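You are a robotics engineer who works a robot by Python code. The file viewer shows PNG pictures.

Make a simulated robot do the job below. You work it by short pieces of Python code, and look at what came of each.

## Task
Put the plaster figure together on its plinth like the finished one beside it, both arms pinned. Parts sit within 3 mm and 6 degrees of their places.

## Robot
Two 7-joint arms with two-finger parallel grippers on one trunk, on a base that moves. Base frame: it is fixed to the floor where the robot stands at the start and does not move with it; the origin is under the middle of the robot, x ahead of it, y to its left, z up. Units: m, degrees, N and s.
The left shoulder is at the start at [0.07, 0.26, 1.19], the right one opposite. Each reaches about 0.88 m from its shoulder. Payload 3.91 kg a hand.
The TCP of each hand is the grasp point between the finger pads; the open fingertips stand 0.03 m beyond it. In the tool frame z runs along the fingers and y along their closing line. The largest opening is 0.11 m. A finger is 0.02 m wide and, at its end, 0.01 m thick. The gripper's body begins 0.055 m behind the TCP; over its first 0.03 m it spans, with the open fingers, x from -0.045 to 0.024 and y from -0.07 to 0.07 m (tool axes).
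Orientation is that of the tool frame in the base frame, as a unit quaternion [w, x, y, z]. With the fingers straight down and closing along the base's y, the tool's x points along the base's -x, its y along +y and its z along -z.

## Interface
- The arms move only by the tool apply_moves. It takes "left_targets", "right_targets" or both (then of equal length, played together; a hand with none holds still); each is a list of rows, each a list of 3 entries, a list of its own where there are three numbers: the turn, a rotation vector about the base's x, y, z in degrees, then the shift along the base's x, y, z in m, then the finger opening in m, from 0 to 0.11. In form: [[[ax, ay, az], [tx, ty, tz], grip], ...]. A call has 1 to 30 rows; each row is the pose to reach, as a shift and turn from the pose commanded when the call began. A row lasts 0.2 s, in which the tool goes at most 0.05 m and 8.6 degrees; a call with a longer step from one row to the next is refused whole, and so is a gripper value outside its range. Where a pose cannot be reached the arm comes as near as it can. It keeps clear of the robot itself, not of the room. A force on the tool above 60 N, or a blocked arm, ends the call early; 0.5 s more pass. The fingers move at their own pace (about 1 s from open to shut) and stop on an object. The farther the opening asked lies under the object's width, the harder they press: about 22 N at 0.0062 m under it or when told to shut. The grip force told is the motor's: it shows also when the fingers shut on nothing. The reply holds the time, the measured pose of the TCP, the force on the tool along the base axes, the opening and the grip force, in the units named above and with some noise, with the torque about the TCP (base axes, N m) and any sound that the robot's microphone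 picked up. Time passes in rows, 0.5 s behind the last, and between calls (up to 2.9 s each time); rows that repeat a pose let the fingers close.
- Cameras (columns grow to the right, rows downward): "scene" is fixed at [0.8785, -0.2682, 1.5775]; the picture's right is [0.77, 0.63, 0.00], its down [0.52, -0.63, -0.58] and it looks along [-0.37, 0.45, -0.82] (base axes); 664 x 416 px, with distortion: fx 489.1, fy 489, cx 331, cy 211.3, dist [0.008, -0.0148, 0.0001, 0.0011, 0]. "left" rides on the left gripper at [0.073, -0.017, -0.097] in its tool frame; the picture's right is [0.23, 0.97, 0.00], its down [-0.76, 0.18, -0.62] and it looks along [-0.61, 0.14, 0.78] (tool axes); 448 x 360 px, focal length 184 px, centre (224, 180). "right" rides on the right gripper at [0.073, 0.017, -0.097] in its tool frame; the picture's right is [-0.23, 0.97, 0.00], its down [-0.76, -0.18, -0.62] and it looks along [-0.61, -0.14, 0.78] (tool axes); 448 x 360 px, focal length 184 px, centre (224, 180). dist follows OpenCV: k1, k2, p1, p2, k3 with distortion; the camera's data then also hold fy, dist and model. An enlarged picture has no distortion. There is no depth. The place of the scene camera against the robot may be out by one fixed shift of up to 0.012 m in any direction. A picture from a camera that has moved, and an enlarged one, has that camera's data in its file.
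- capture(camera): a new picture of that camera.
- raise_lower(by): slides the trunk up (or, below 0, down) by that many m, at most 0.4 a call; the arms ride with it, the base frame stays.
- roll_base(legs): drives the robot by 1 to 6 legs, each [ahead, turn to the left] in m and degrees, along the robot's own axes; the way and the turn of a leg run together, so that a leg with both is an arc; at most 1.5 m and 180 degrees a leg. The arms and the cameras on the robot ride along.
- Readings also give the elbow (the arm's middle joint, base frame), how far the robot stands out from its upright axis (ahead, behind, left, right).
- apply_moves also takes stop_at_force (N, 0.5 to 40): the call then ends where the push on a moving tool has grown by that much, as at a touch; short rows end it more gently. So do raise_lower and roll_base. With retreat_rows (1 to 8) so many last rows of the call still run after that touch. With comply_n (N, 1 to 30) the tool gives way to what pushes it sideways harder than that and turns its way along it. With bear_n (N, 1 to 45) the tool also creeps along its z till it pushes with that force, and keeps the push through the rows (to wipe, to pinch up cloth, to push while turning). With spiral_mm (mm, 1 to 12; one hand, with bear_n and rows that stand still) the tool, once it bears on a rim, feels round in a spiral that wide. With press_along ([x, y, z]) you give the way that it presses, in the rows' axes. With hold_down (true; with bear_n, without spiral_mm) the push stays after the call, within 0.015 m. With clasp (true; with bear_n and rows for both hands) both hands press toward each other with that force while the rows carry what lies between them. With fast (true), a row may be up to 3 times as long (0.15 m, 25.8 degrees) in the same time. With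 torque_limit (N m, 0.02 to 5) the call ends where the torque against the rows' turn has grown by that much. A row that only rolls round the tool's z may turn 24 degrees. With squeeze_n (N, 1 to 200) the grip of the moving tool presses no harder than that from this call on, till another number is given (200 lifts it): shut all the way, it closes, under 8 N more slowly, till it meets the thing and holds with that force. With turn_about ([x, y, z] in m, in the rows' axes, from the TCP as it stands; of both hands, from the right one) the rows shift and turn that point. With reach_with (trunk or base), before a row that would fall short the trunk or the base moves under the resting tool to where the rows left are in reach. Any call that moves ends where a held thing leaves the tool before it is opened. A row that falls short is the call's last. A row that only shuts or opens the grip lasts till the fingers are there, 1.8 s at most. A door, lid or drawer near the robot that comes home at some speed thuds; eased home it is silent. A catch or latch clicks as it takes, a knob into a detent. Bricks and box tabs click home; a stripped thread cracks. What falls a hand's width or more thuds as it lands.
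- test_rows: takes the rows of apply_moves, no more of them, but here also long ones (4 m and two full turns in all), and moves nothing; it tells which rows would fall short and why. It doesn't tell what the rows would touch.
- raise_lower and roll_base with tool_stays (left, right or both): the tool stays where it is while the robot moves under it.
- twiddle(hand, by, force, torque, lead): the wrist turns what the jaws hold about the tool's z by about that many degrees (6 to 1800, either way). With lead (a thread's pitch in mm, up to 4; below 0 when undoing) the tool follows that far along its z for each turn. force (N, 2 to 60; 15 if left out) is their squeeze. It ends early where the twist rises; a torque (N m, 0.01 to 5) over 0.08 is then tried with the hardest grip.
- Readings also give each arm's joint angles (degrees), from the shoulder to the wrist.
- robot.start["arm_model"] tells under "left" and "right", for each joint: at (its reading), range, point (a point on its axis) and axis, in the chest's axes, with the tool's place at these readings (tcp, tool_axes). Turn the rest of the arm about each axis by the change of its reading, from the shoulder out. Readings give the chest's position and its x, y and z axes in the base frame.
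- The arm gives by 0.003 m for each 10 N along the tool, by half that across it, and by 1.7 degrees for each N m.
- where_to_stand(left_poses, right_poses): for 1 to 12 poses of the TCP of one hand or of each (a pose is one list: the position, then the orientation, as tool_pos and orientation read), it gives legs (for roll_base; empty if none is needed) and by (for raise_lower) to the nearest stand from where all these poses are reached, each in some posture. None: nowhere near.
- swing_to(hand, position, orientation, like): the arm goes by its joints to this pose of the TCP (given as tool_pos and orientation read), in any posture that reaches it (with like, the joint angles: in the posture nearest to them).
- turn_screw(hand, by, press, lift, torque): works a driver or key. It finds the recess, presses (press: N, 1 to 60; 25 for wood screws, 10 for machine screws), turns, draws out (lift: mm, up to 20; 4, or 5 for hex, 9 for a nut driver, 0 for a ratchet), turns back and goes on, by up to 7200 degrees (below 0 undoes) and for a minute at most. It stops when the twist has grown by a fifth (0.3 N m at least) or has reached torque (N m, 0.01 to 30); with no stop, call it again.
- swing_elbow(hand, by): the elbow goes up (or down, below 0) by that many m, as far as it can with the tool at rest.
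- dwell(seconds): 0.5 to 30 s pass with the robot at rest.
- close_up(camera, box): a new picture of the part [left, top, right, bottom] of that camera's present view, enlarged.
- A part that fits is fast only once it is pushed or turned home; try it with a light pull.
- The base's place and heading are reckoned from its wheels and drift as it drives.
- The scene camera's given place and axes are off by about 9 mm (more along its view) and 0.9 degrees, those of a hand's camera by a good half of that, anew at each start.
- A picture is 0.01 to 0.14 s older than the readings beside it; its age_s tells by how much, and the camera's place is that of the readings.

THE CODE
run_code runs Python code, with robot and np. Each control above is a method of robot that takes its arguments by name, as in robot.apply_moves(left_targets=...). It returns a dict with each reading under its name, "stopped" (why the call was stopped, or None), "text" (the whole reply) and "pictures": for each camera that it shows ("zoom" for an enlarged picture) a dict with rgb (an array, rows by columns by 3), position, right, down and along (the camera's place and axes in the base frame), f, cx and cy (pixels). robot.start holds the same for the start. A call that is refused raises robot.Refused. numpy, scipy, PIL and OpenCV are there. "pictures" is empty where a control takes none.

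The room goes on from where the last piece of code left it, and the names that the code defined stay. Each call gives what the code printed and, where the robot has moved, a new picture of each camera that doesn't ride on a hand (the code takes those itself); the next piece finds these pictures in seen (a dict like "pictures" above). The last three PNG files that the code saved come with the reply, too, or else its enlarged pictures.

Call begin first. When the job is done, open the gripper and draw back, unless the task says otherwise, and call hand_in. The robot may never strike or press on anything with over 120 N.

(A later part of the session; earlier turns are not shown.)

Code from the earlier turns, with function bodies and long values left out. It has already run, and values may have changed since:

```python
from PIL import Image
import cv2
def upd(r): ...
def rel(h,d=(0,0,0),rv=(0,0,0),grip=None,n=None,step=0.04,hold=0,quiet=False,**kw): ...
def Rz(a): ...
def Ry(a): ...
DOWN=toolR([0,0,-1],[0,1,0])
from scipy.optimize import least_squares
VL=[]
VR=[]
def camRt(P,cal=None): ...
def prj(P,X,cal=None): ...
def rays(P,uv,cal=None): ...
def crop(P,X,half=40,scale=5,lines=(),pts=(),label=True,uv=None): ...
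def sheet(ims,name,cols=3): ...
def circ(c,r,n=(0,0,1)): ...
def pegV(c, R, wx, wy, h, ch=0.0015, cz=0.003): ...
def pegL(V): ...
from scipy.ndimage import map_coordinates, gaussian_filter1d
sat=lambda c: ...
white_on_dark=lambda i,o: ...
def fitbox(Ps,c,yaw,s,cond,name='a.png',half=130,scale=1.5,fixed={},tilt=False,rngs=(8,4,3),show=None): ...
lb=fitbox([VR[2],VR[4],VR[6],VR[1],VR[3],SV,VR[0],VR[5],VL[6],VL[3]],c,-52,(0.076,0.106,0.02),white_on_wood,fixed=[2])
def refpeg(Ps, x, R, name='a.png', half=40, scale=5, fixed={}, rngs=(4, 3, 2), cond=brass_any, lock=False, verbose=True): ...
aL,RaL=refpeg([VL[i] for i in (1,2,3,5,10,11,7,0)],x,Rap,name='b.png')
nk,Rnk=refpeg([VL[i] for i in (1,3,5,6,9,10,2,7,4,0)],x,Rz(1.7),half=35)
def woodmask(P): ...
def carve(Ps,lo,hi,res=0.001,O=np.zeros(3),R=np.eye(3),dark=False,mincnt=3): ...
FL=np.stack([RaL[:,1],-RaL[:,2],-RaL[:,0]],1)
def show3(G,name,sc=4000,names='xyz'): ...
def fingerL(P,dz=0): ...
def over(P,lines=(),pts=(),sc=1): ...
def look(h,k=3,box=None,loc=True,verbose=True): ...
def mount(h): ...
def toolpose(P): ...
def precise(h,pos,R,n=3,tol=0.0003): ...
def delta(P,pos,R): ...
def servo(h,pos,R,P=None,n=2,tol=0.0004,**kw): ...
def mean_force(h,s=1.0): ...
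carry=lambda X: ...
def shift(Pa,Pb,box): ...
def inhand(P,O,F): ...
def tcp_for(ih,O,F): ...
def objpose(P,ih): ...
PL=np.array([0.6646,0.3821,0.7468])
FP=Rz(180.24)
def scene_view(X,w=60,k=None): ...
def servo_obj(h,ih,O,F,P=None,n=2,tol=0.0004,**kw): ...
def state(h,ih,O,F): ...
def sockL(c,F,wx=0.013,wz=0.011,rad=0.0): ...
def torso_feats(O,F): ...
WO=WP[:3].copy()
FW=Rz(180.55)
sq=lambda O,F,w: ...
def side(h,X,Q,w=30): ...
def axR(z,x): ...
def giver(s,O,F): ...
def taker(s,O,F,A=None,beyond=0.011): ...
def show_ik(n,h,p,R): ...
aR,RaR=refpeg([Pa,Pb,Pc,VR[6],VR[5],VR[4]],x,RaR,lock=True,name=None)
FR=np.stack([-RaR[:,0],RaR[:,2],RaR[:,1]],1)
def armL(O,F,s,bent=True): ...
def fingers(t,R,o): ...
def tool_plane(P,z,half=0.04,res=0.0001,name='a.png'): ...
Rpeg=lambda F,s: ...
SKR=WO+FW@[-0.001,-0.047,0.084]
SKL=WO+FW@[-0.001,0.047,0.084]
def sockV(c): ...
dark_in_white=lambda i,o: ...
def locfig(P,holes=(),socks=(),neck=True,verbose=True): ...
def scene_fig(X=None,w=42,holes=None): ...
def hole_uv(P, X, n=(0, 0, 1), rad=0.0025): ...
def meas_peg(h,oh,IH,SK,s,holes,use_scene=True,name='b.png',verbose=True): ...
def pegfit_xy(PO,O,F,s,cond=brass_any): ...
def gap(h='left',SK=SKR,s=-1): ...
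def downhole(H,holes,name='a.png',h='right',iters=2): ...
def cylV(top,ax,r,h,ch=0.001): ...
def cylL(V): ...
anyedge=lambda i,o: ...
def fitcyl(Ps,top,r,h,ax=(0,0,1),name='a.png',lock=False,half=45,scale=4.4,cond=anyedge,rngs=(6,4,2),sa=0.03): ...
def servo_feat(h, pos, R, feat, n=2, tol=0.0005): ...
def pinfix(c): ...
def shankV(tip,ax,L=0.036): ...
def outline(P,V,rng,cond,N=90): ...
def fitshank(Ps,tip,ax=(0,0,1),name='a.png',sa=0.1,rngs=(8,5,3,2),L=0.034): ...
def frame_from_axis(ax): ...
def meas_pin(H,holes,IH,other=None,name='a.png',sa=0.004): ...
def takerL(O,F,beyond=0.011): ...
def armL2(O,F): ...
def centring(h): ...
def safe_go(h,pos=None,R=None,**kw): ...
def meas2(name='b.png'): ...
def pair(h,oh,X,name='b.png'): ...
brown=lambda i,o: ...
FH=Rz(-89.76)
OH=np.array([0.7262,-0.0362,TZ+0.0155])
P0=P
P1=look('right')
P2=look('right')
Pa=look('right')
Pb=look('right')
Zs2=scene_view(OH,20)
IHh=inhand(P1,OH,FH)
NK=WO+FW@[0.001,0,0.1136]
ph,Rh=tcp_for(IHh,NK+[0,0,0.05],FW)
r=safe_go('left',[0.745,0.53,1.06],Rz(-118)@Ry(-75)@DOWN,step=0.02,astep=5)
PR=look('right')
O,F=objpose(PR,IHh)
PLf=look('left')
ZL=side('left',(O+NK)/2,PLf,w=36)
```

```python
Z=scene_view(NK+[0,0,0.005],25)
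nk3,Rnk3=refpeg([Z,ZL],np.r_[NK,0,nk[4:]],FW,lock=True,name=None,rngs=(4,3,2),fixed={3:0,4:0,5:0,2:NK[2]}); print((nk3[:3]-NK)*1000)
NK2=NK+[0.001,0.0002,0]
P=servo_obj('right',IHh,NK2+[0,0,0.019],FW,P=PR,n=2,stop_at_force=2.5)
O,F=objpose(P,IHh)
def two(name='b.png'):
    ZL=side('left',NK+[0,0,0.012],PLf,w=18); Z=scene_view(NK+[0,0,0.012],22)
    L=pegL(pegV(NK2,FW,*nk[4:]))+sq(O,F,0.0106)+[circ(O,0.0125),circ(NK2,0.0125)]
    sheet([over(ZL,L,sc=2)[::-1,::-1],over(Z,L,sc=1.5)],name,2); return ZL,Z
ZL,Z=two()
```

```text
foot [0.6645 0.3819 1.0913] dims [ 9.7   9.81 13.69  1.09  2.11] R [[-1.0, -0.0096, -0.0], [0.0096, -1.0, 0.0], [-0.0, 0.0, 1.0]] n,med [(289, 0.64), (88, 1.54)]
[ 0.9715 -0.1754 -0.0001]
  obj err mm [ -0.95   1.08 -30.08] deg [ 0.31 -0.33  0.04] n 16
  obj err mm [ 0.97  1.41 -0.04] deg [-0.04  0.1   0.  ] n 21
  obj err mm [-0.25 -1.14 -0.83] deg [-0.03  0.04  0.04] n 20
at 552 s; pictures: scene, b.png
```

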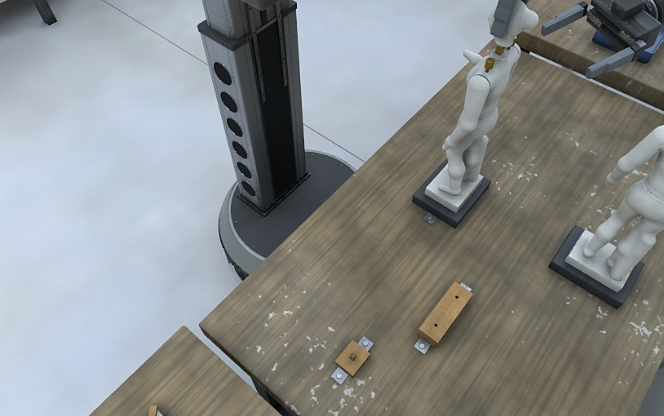

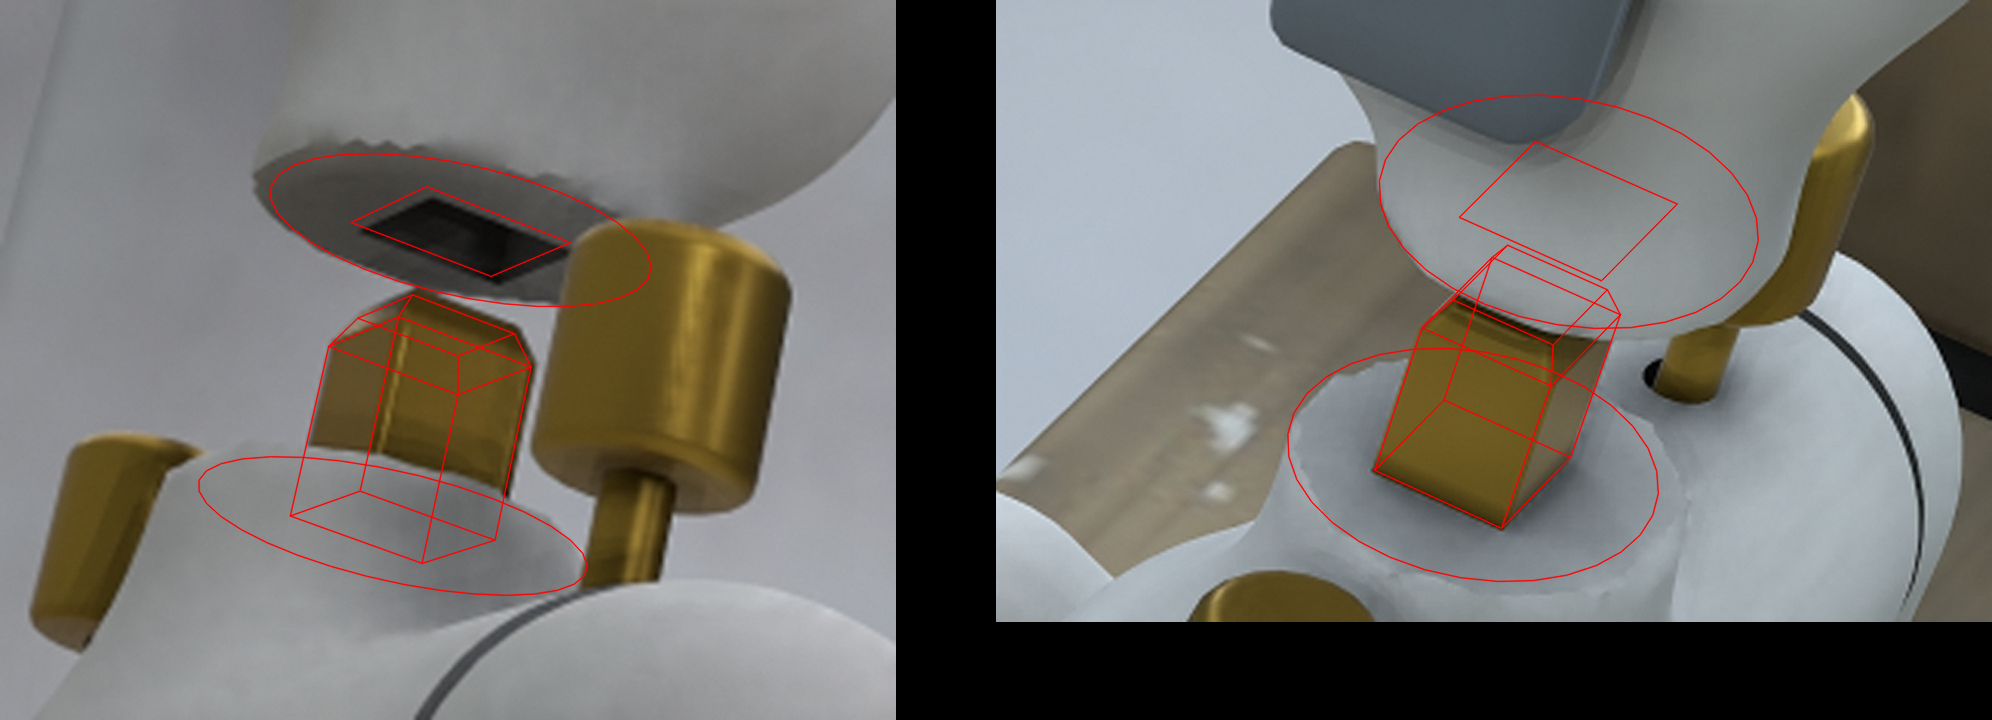

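```python
r=rel('right',(0,-0.0011,-0.003),n=4,hold=1,stop_at_force=2.5)
P=look('right'); O,F=objpose(P,IHh); print((O-NK2)*1000)
O=np.r_[NK2[:2],O[2]-0.001]
ZL,Z=two()
```

```text
right t 553.2 pos [0.6608, 0.3813, 1.1597] q [-0.001, 1.0, 0.003, 0.0] F [0.5, -0.3, -0.8] T [0.02, 0.0, -0.05] open 0.0408 gf 21.8 stopped None
localize n 20 px 0.09 fix [-0.74 -0.19  1.07] [0.04 0.05 0.07]
[ 0.3125 -0.3858 15.8469]
at 553 s; pictures: scene, b.png
```

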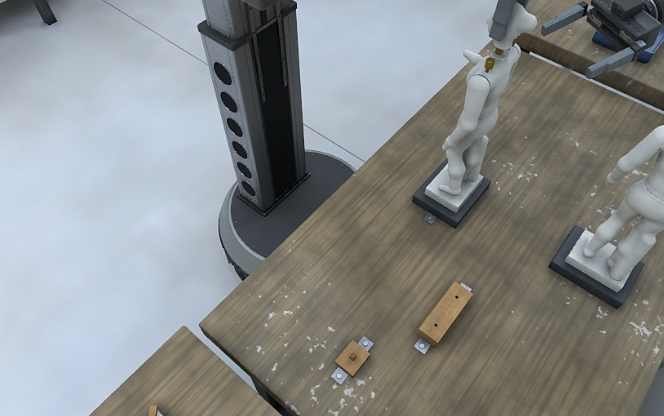

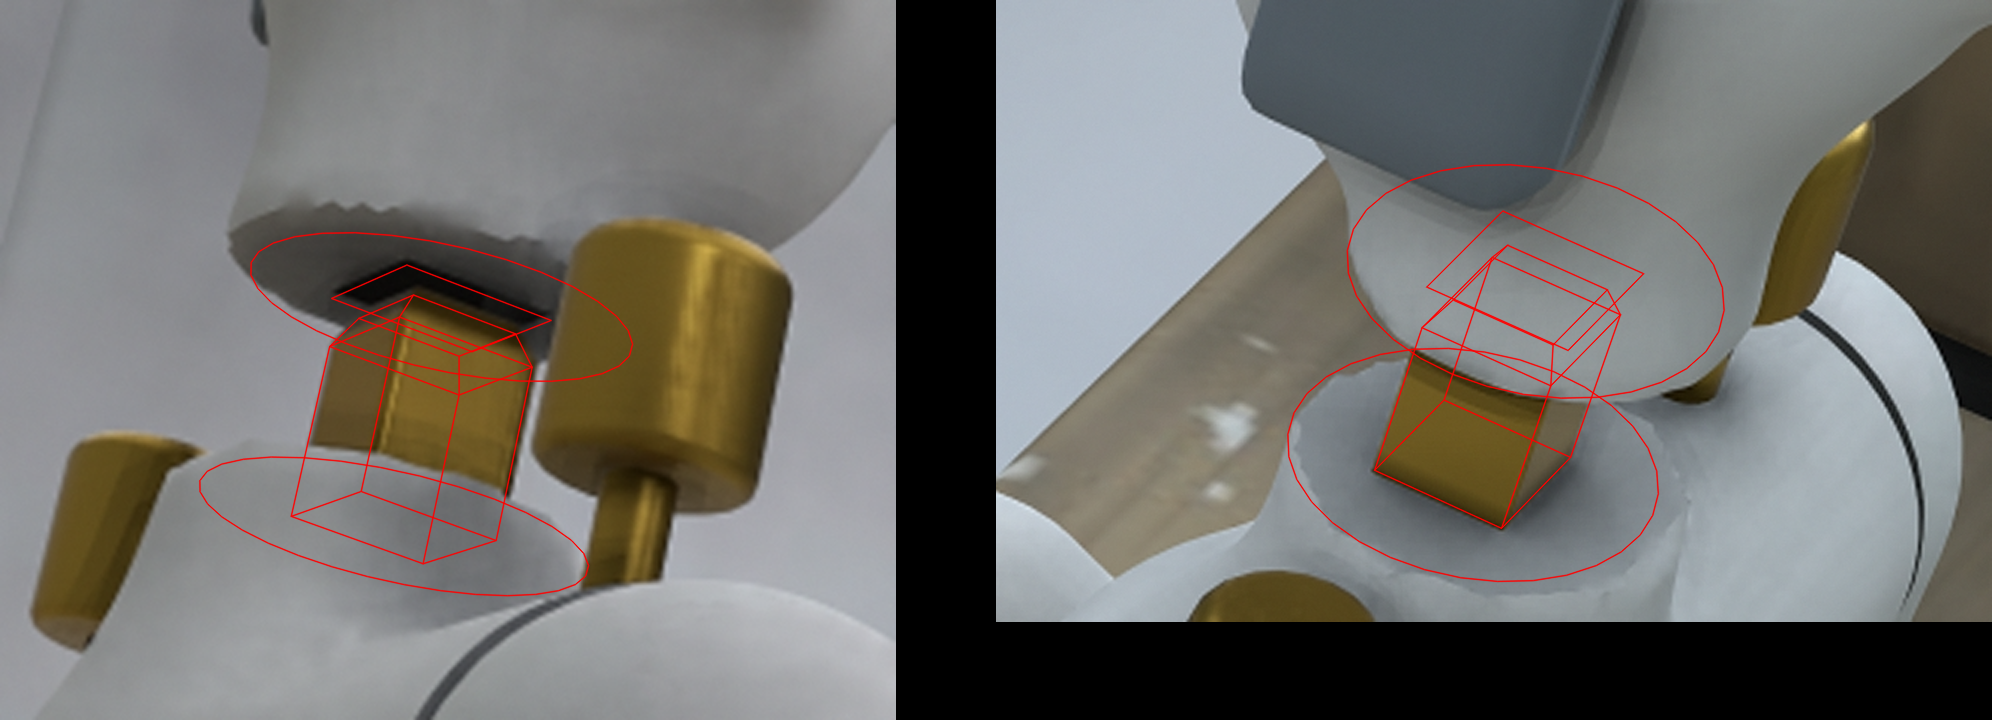

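```python
f0=mean_force('right',1)
r=rel('right',(0,0.0002,-0.007),n=7,hold=1,stop_at_force=2.5); print(mean_force('right',1)-f0)
if not r['stopped']:
    r=rel('right',(0,0,-0.0105),n=11,hold=1,stop_at_force=4); print(mean_force('right',1)-f0)
P=look('right'); O,F=objpose(P,IHh); print((O-NK2)*1000)
ZL=side('left',NK+[0,0,0.012],PLf,w=25); Z=scene_view(NK+[0,0,0.012],28)
sheet([over(ZL,sc=2)[::-1,::-1],over(Z,sc=1.5)],'b.png',2)
```

```text
right t 556.0 pos [0.6601, 0.3825, 1.1537] q [0.0, 1.0, 0.003, 0.0] F [-0.2, -0.1, -1.3] T [0.02, 0.0, 0.0] open 0.0408 gf 21.2 stopped None
[ 0.2  -0.25 -0.74]
right t 560.1 pos [0.6607, 0.3819, 1.1448] q [0.0, 1.0, 0.003, 0.0] F [-0.3, 0.1, 0.0] T [0.04, 0.03, 0.02] open 0.0408 gf 22.1 stopped stopped in row 12 (right hand): the force on the tool changed by as much as was asked; the commanded pose now lies on the row's line, as far along as the tool got
[-0.59 -0.75  1.18]
localize n 23 px 0.08 fix [ 0.75 -1.21  0.36] [-0.08 -0.06 -0.  ]
[ 0.2752 -0.2247  0.5265]
at 561 s; pictures: scene, b.png
```

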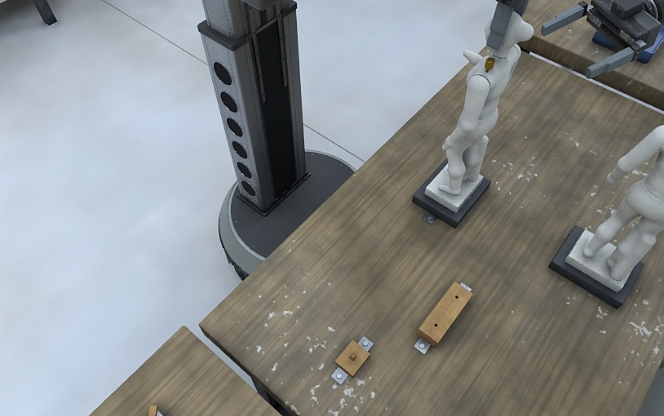

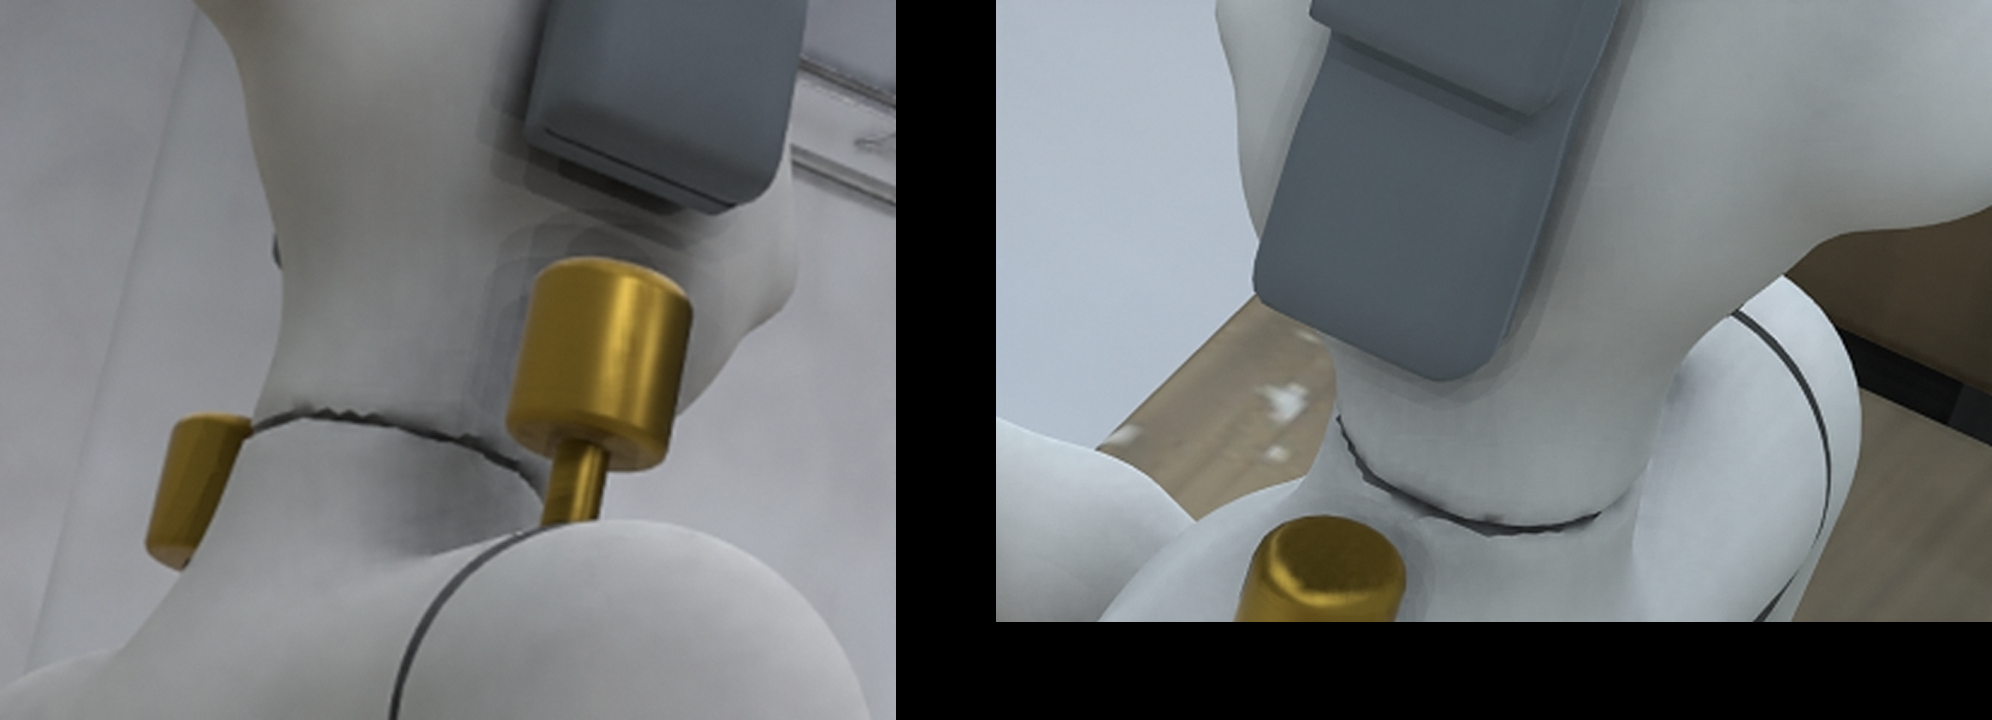

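```python
rel('right',grip=0.056,n=1,hold=1)
rel('right',(0,0,0.075),n=7,stop_at_force=3)
r=safe_go('right',[0.62,0.16,1.20],Rz(-250)@DOWN,step=0.03,quiet=True)
rel('right',grip=0.11,n=1,quiet=True)
FV_=[]
PLa=look('left'); FV_.append(PLa)
r=safe_go('right',[0.58,0.16,1.05],Rz(-295)@Ry(-50)@DOWN,step=0.03,quiet=True); upd(robot.dwell(seconds=0.5)); FV_.append(look('right'))
r=safe_go('left',[0.70,0.62,1.08],Rz(-95)@Ry(-50)@DOWN,step=0.03,quiet=True)
r=safe_go('left',[0.58,0.62,1.04],Rz(-65)@Ry(-45)@DOWN,step=0.03,quiet=True); upd(robot.dwell(seconds=0.5)); FV_.append(look('left'))
for i,P in enumerate(FV_): Image.fromarray(P['rgb'][::-1,::-1]).save(f'h{i}.png')
```

```text
right t 561.9 pos [0.6609, 0.382, 1.1447] q [0.0, 1.0, 0.003, 0.0] F [0.3, -0.1, -0.5] T [0.0, 0.03, -0.01] open 0.0556 gf 0.0 stopped None
right t 565.4 pos [0.6614, 0.3837, 1.2204] q [-0.001, 1.0, 0.003, 0.0] F [-0.3, 0.0, 0.3] T [0.0, -0.02, 0.02] open 0.0556 gf 0.0 stopped None
localize: few points 0
localize n 11 px 0.13 fix [-0.19 -1.05  1.03] [-0.03 -0.06  0.02]
localize n 38 px 0.08 fix [-0.18 -1.52 -0.98] [ 0.01  0.01 -0.03]
at 576 s; pictures: scene, h0.png, h1.png, h2.png
```

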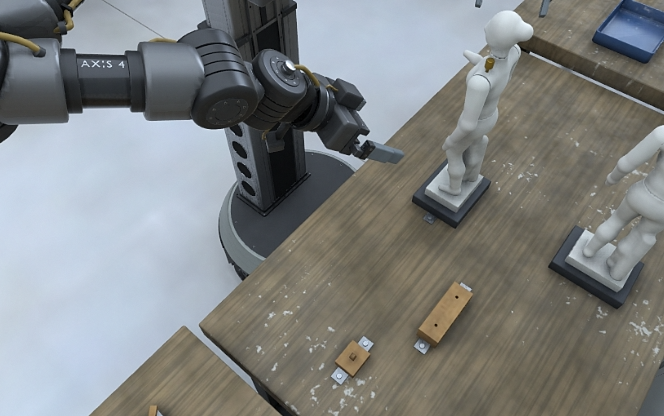

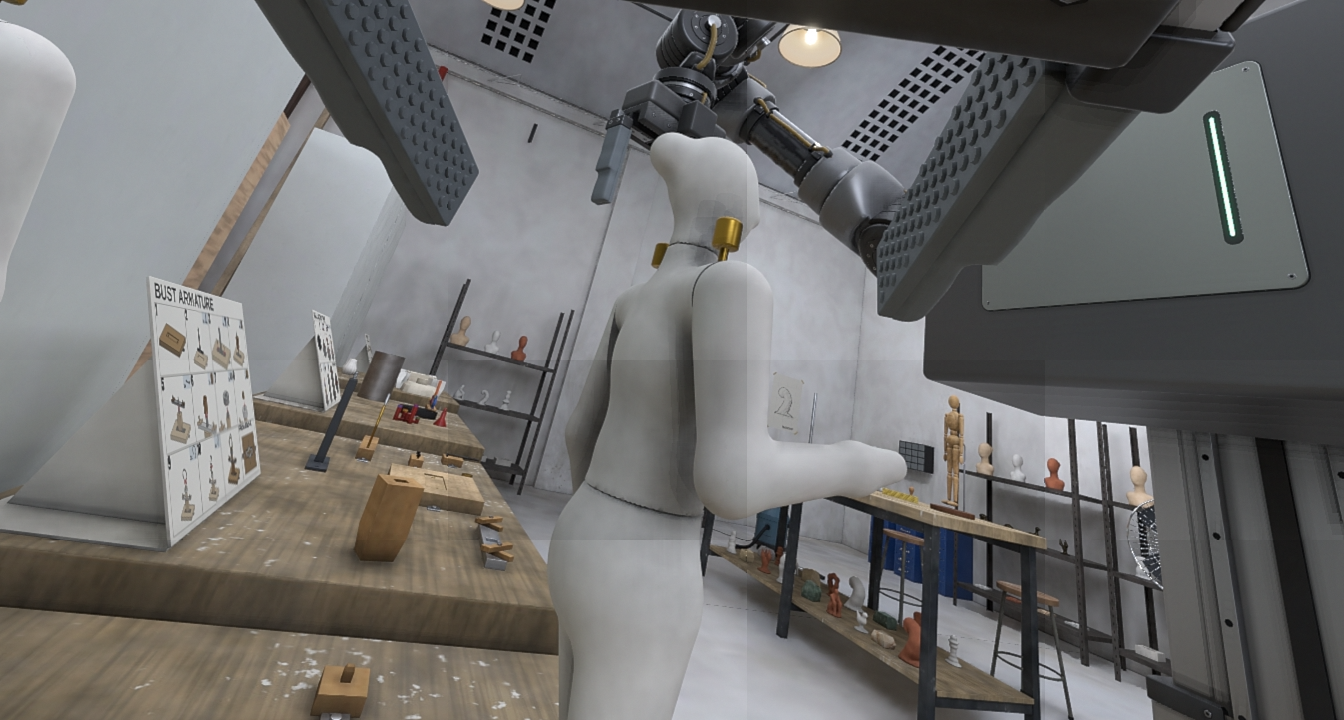

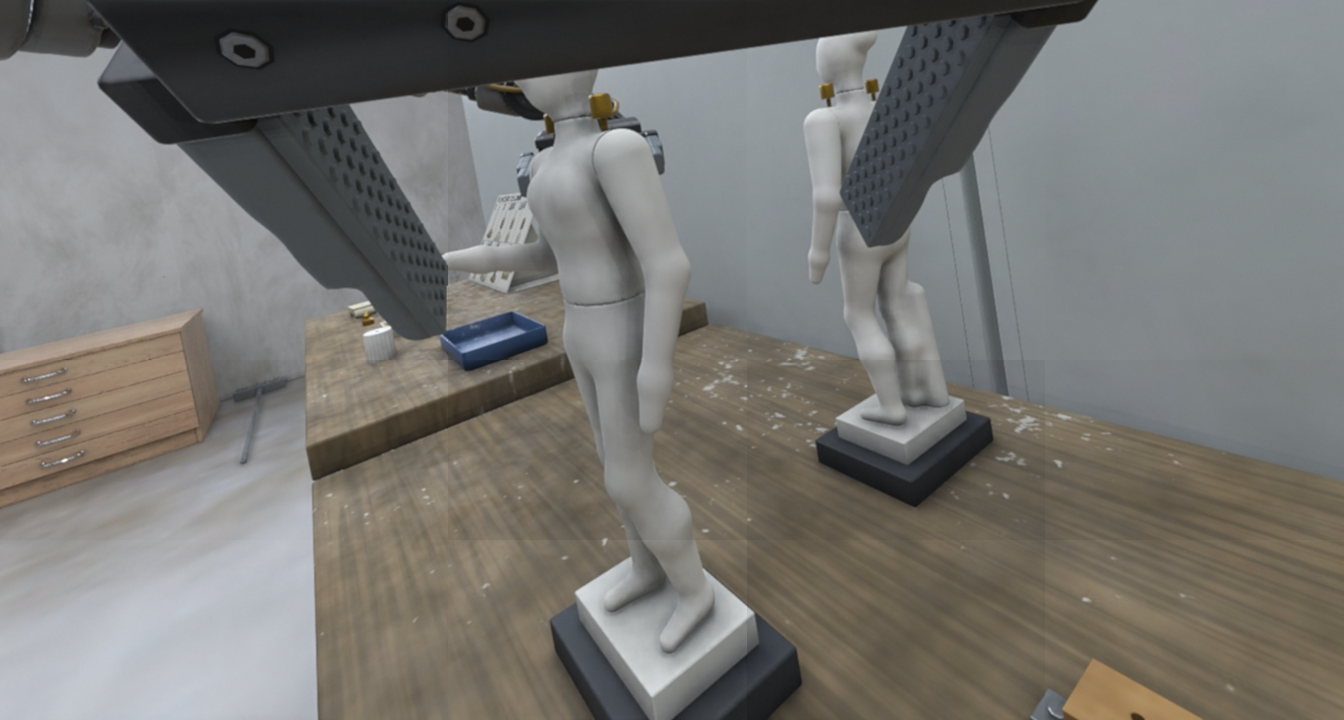

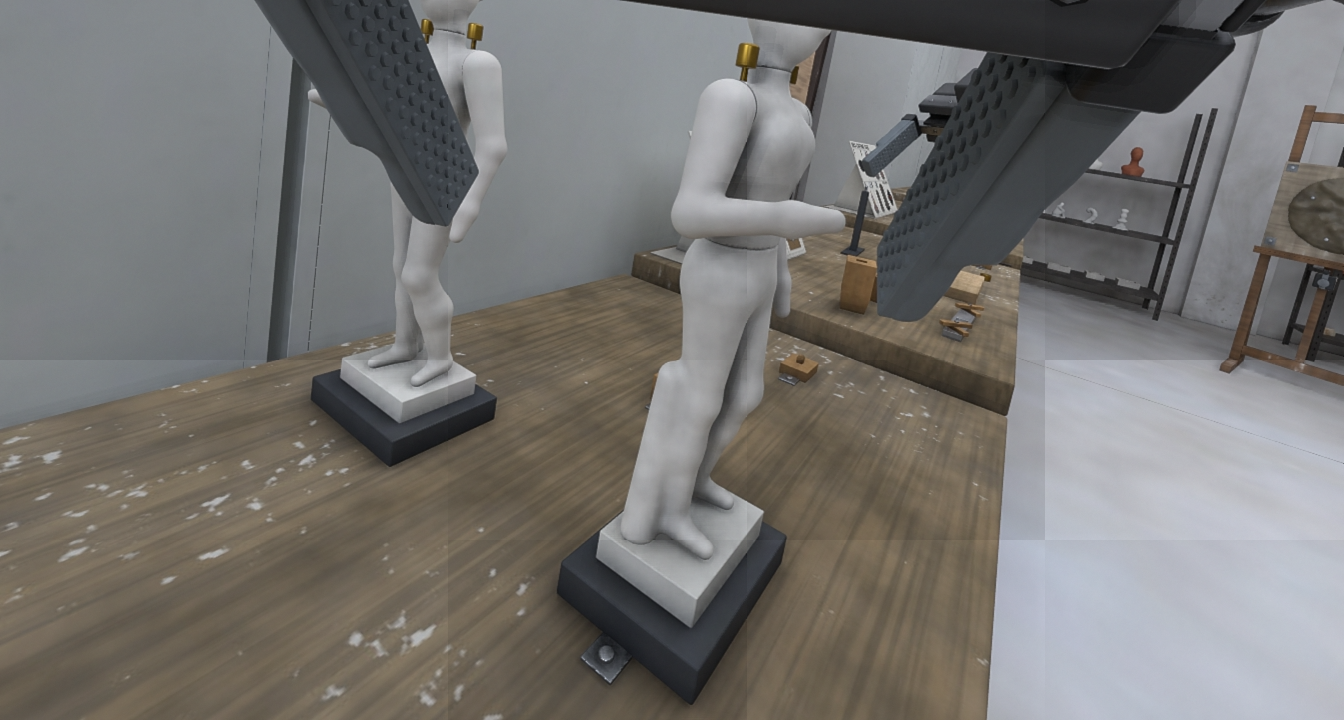

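```python
def fitcap(Ps,c,r,out,span=60,lockr=False,ims=None,rngs=(10,6,3,2)):
    y=np.r_[c,r]; y0=y.copy(); out=np.array(out,float)/np.linalg.norm(out)
    for rng in rngs:
        obs=[]
        for P in Ps:
            Rc,t=camRt(P); v=y[:3]-t; D=np.linalg.norm(v); v/=D
            a=out-v*(out@v)
            if np.linalg.norm(a)<0.35: continue
            a/=np.linalg.norm(a); b=np.cross(v,a)
            if 'f32' not in P: P['f32']=P['rgb'].astype(np.float32)
            pts=[]; c2_=prj(P,y[:3]); H,W=P['rgb'].shape[:2]
            for th in np.radians(np.linspace(-span,span,25)):
                q=prj(P,y[:3]+y[3]*(np.cos(th)*a+np.sin(th)*b)); n=q-c2_; n/=np.linalg.norm(n); s=np.arange(-rng-3,rng+3.01,0.25)
                if not(5<q[0]<W-5 and 5<q[1]<H-5): continue
                Q=(q+s[:,None]*n).astype(np.float32); pr=cv2.remap(P['f32'],Q[None,:,0].copy(),Q[None,:,1].copy(),cv2.INTER_LINEAR)[0]
                g=np.linalg.norm(gaussian_filter1d(pr,3,axis=0,order=1),axis=1); g[:12]=0; g[-12:]=0; i=int(np.argmax(g))
                if g[i]>1.5 and 12<i<len(s)-13 and abs(sat(pr[i-12]))<0.1 and pr[i-12].mean()>90: pts.append(q+s[i]*n)
            if len(pts)>6: obs.append((P,np.array(pts)))
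        def res(y,P,Q):
            t,d=rays(P,Q); w=y[:3]-t; return (np.linalg.norm(np.cross(d,w),axis=1)-y[3])*1000
        f=lambda y:np.concatenate([res(y,P,Q) for P,Q in obs]+[(y-y0)/np.r_[[0.02]*3,1e-6 if lockr else 0.002]*0.2])
        y=least_squares(f,y,loss='soft_l1',f_scale=0.2,x_scale=0.001).x
    print('   views',len(obs),'r',round(y[3]*1000,2),'med',[round(float(np.median(np.abs(res(y,P,Q)))),2) for P,Q in obs])
    if ims is not None:
        for P,Q in obs[:4]:
            hf=int(0.022*P['f']/np.linalg.norm(y[:3]-camRt(P)[1])); ims.append(crop(P,y[:3],hf,130/hf,[circ(y[:3],y[3],y[:3]-camRt(P)[1])],label=False))
    return y
ims=[]; NOM={}
TB=[VR[i] for i in (2,3,4,5,6)]; TS=[VL[i] for i in (1,3,7,11,0,4)]
for n,O_,F_,Ps,c,r,out in [('bent tip',aR[:3],FR,TB,[0.077,-0.018,-0.047],0.006,[1,0,0.15]),('bent elbow',aR[:3],FR,TB,[0.002,-0.022,-0.061],0.0135,[-0.7,0,-0.7]),
                        ('straight tip',aL[:3],FL,TS,[0.019,0.024,-0.141],0.006,[0.3,0,-1])]:
    y=fitcap(Ps,O_+F_@c,r,F_@out,span=45 if 'elbow' in n else 70,ims=ims); NOM[n]=(F_.T@(y[:3]-O_),y[3],np.array(out)); print(n,NOM[n][0]*1000)
sheet(ims,'a.png',4)
```

```text
views 4 r 5.8 med [0.01, 0.0, 0.0, 0.0]
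bent tip [ 77.7727 -18.3691 -45.7542]
   views 5 r 13.2 med [0.23, 0.01, 0.01, 0.01, 0.24]
bent elbow [  2.3223 -21.9457 -62.1863]
   views 5 r 5.74 med [0.11, 0.02, 0.01, 0.0, 0.01]
straight tip [  18.8119   22.5039 -141.7115]
at 576 s; pictures: a.png
```

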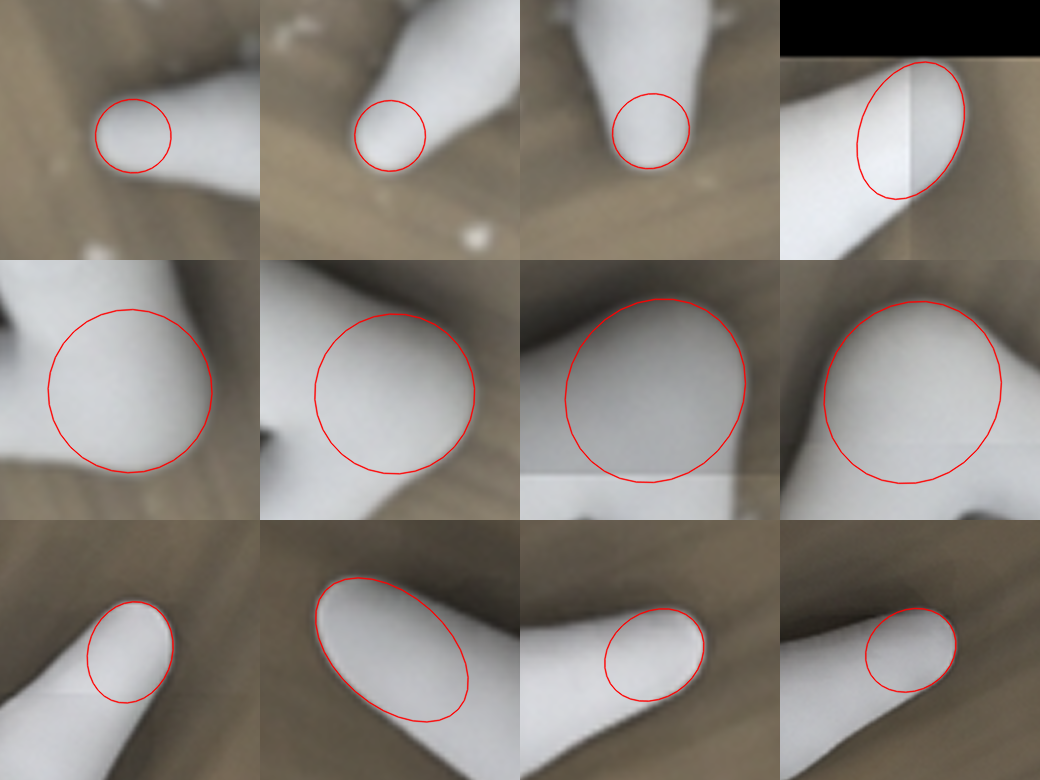

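```python
r=robot.dwell(seconds=2)
print(r['text'][:1500])
print(NOM)
print(SKR,SKL,PL)
```

```text
time: 577.7
left_tool_pos: [0.58, 0.6215, 1.0407]
left_orientation: [0.321, 0.498, 0.778, -0.209]
left_wrist_force: [-0.5, 0.0, 0.3]
left_mean force: [-0.09, -0.19, 0.16]
left_ft_torque: [0.0, -0.01, -0.01]
left_opening: 0.1098
left_grasp_force: 0.1
left_joint angles: [89.6, 72.0, -107.0, 139.4, -32.7, -9.4, 81.1]
left_elbow: [0.4009, 0.9965, 1.2795]
right_tool_pos: [0.581, 0.1587, 1.0506]
right_orientation: [0.355, -0.486, 0.766, 0.227]
right_wrist_force: [-0.4, 0.7, -0.4]
right_mean force: [0.15, 0.1, -0.04]
right_ft_torque: [-0.03, -0.03, 0.02]
right_opening: 0.1096
right_grasp_force: 0.0
right_joint angles: [95.0, 73.5, -116.3, 140.0, -24.0, -9.2, 77.9]
right_elbow: [0.3957, -0.2265, 1.2878]
trunk travel left (down, up): [-0.8, 0.14]
robot x, y, heading: [0.1898, 0.3868, 0.3]
stands out: [0.463, 0.284, 0.68, 0.686]
chest position: [0.1891, 0.3864, 1.2894]
chest axes: [[1.0, 0.0036, -0.0001], [-0.0036, 1.0, 0.0], [0.0001, 0.0, 1.0]]
{'bent tip': (array([ 0.0778, -0.0184, -0.0458]), np.float64(0.00580038709491715), array([1.  , 0.  , 0.15])), 'bent elbow': (array([ 0.0023, -0.0219, -0.0622]), np.float64(0.013204452175544697), array([-0.7,  0. , -0.7])), 'straight tip': (array([ 0.0188,  0.0225, -0.1417]), np.float64(0.0057440638028515255), array([ 0.3,  0. , -1. ]))}
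[0.665  0.4291 1.0617] [0.6659 0.3351 1.0617] [0.6646 0.3821 0.7468]
at 578 s; pictures: scene
```

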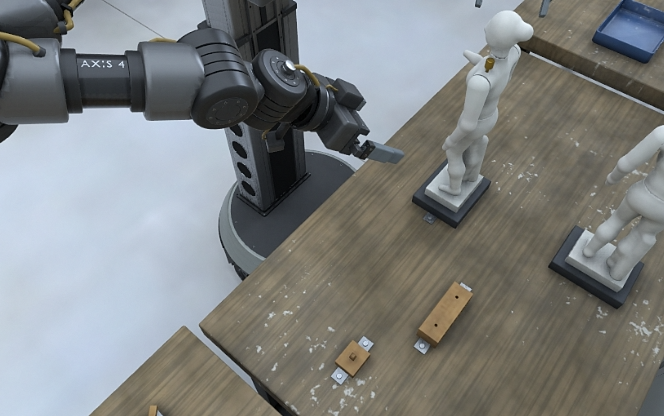

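```python
import inspect
print(len(FV_), [ (np.round(P['position'],3), P['rgb'].shape) for P in FV_])
ims=[]
for name,(pos,r_,out) in NOM.items():
    sk = SKR if name.startswith('bent') else SKL
    X=sk+FW@pos
    try:
        Ps=[FV_[1],FV_[2],scene_view(X,30)]
        for P in Ps:
            ims.append(crop(P,X,half=40,scale=4,pts=[X]))
    except Exception as e:
        print(name,'err',e)
sheet(ims,'fv.png',cols=3)
```

```text
3 [(array([0.781, 0.639, 1.016]), (720, 1344, 3)), (array([0.514, 0.059, 1.057]), (720, 1344, 3)), (array([0.515, 0.723, 1.059]), (720, 1344, 3))]
at 578 s; pictures: fv.png
```

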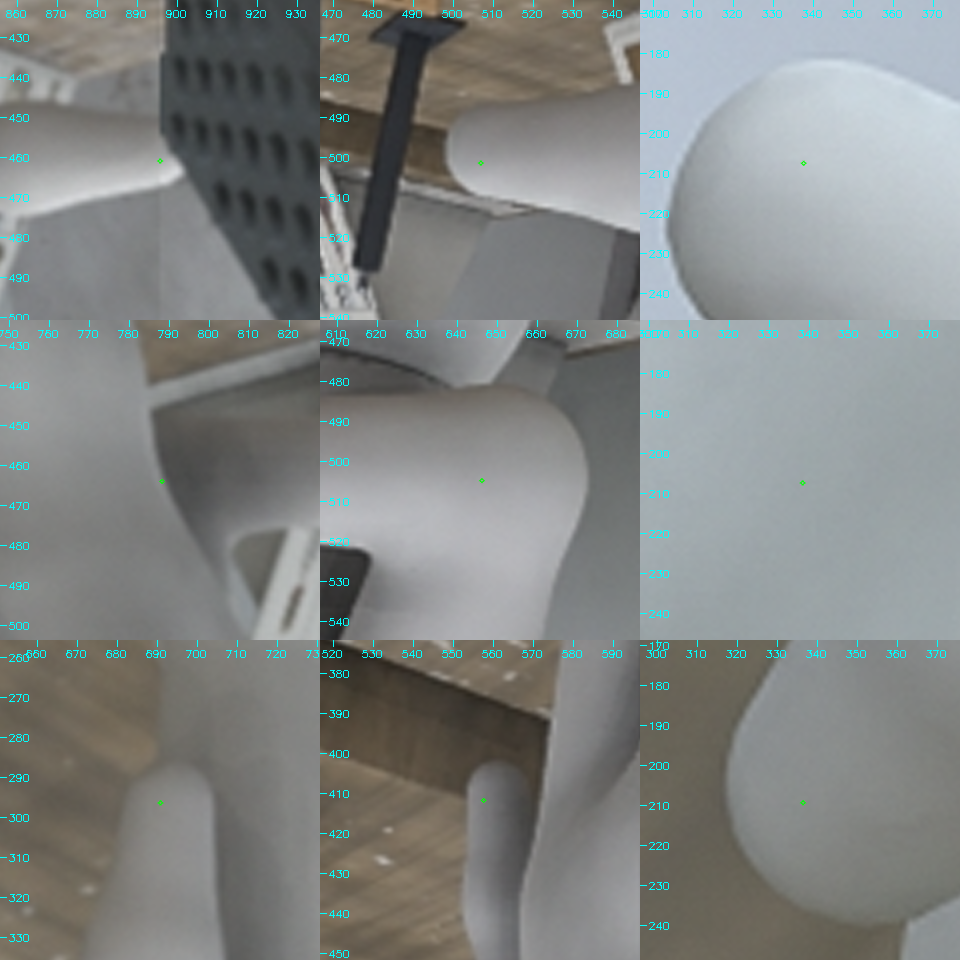

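```python
ims=[]
for name,(pos,r_,out) in NOM.items():
    sk = SKR if name.startswith('bent') else SKL
    X=sk+FW@pos
    try:
        Ps=[FV_[1],FV_[2],scene_view(X,90)]
        y=fitcap(Ps,X,r_,FW@out,lockr=True,ims=ims)
        d=FW.T@(y[:3]-X)
        a=np.degrees(np.cross(pos,pos+d)/np.linalg.norm(pos)/np.linalg.norm(pos+d))
        print(name,'dev mm (figure axes)',np.round(d*1000,1),'angle',np.round(a,1))
    except Exception as e:
        print(name,'err',repr(e))
sheet(ims,'fv2.png',cols=3)
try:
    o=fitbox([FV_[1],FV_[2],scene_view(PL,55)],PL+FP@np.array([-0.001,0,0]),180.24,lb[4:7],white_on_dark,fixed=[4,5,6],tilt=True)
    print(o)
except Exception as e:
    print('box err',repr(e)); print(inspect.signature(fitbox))
```

```text
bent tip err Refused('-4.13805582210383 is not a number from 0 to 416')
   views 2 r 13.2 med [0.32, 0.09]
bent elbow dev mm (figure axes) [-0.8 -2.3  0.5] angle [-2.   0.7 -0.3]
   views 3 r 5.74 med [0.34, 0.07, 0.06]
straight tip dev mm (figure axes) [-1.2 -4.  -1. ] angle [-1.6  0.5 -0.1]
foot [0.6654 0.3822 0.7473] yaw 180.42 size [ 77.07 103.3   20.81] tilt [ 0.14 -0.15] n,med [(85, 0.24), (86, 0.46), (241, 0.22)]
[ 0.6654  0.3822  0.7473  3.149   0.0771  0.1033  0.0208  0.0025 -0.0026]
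at 578 s; pictures: fv2.png, a.png
```

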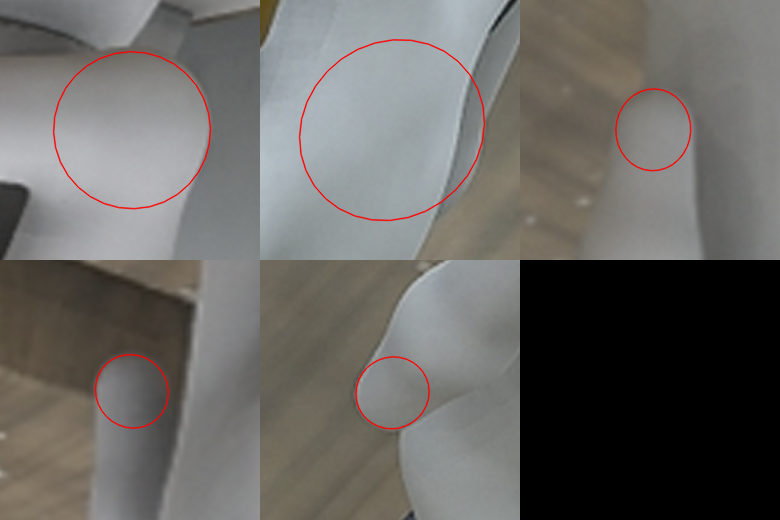

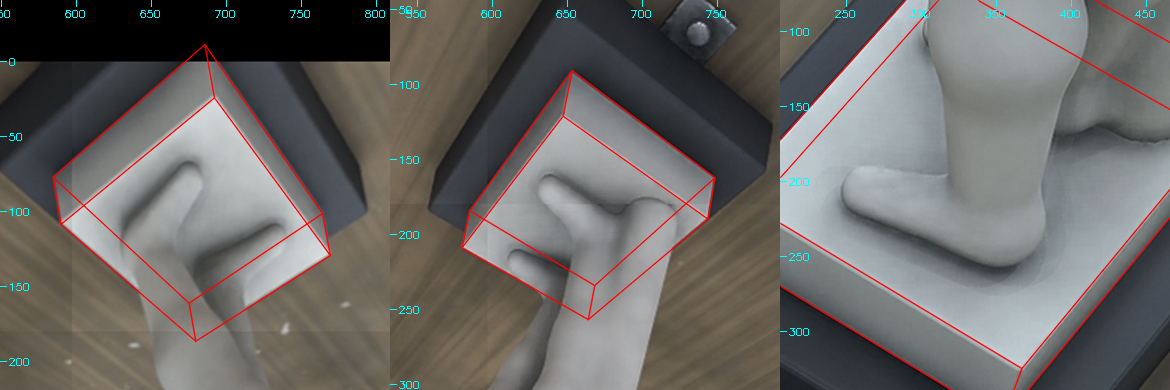

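```python
ims=[]
pos,r_,out=NOM['bent tip']; X=SKR+FW@pos
Ps=[FV_[2],scene_view(X,40)]
y=fitcap(Ps,X,r_,FW@out,lockr=True,ims=ims)
d=FW.T@(y[:3]-X)
print('bent tip dev',np.round(d*1000,1),'angle',np.round(np.degrees(np.cross(pos,pos+d)/np.linalg.norm(pos)/np.linalg.norm(pos+d)),1))
sheet(ims,'fv2.png',cols=3)
from PIL import Image
a=robot.capture(camera='left')['pictures']['left']['rgb']; b=robot.capture(camera='right')['pictures']['right']['rgb']
Image.fromarray(np.hstack([a,b])).resize((1792,720),Image.LANCZOS).save('hands.png')
z=robot.close_up(camera='scene',box=[390,0,664,240])['pictures']['zoom']['rgb']
Image.fromarray(z).save('fin.png')
```

```text
views 2 r 5.8 med [0.02, 0.05]
bent tip dev [-1.2 -0.1 -1.8] angle [ 0.2  1.3 -0.2]
at 578 s; pictures: fv2.png, hands.png, fin.png
```

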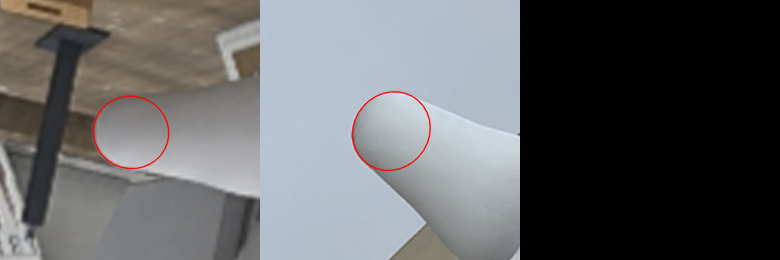

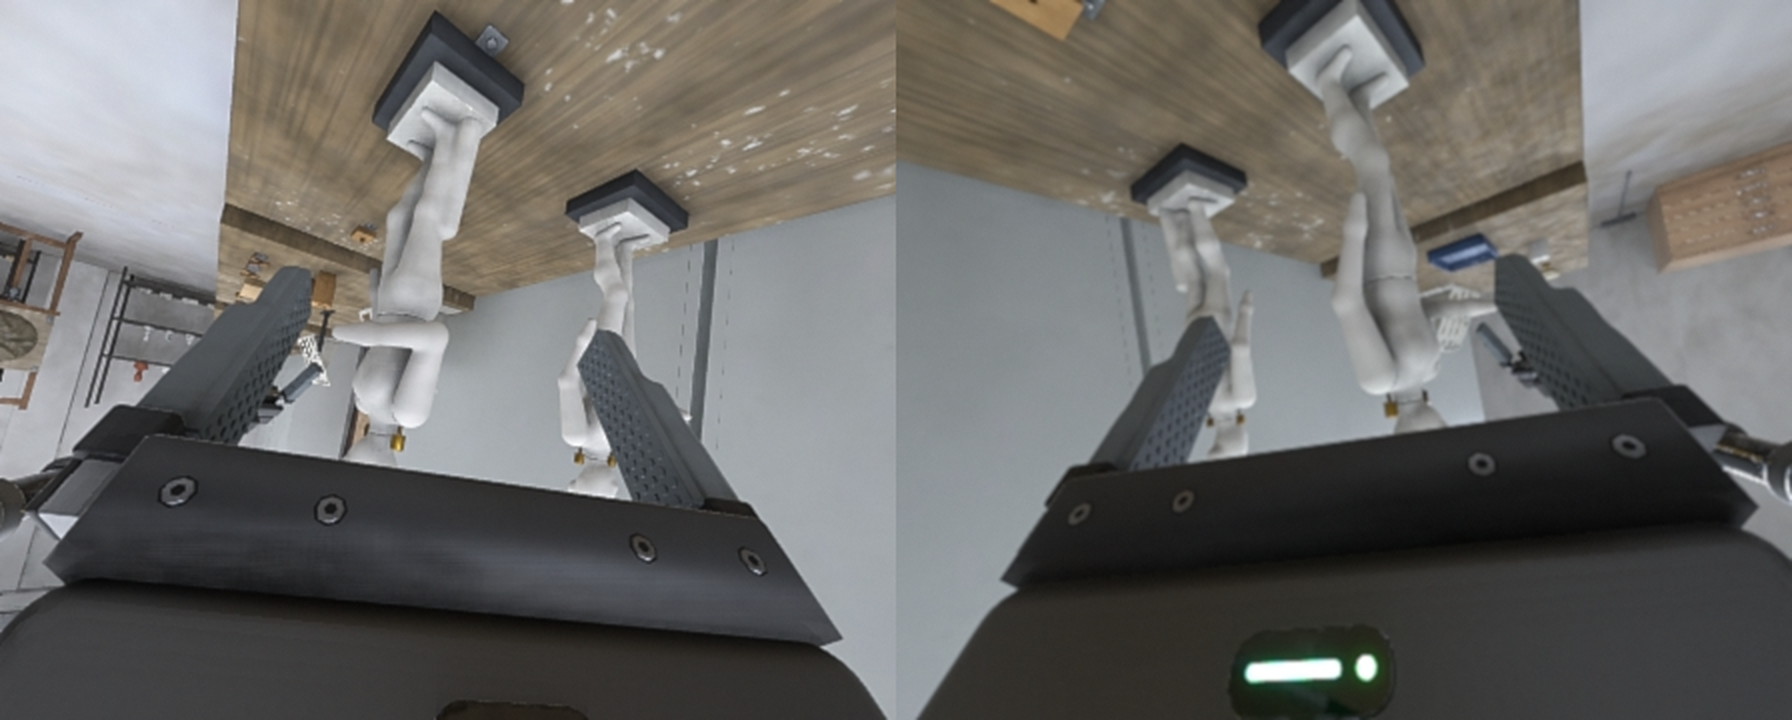

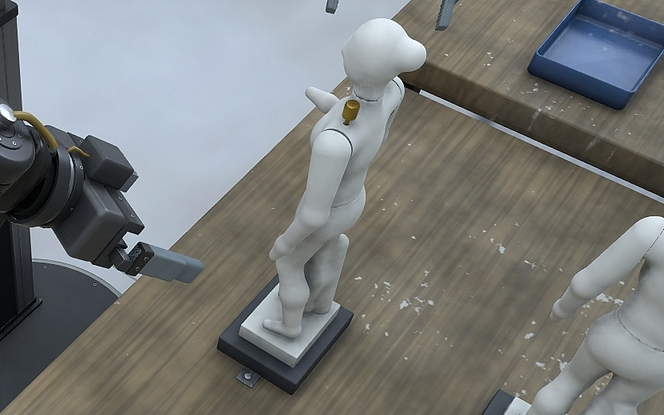

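```python
r=robot.raise_lower(by=0.12); print(r['stopped'], r['left_tool_pos'], r['right_tool_pos'])
rowsL=[[[0,0,0],[-0.015*i,0.01*i,0.0],0.11] for i in range(1,4)]
rowsR=[[[0,0,0],[-0.015*i,-0.01*i,0.0],0.11] for i in range(1,4)]
t=robot.test_rows(left_targets=rowsL,right_targets=rowsR); print(t['text'][:400])
r=robot.apply_moves(left_targets=rowsL,right_targets=rowsR); print(r['stopped'], r['left_tool_pos'], r['right_tool_pos'])
robot.dwell(seconds=1)
a=robot.close_up(camera='left',box=[112,30,392,255])['pictures']['zoom']['rgb']; b=robot.close_up(camera='right',box=[56,30,336,255])['pictures']['zoom']['rgb']
Image.fromarray(np.hstack([a[::-1,::-1],b[::-1,::-1]])).resize((1792,720),Image.LANCZOS).save('hands.png')
```

```text
None [0.5817, 0.6206, 1.1614] [0.5827, 0.1589, 1.1707]
right hand would fall short: row 3 (row 3: joint 3, 4 at its end (1 is at the shoulder); short by 0.009 m and 0.0 degrees; the last pose is in reach with the trunk moved by -0.25 m; with reach_with the robot looks for a place from which the rows are in reach)
None [0.537, 0.6513, 1.1617] [0.5439, 0.1333, 1.1702]
at 583 s; pictures: scene, hands.png
```

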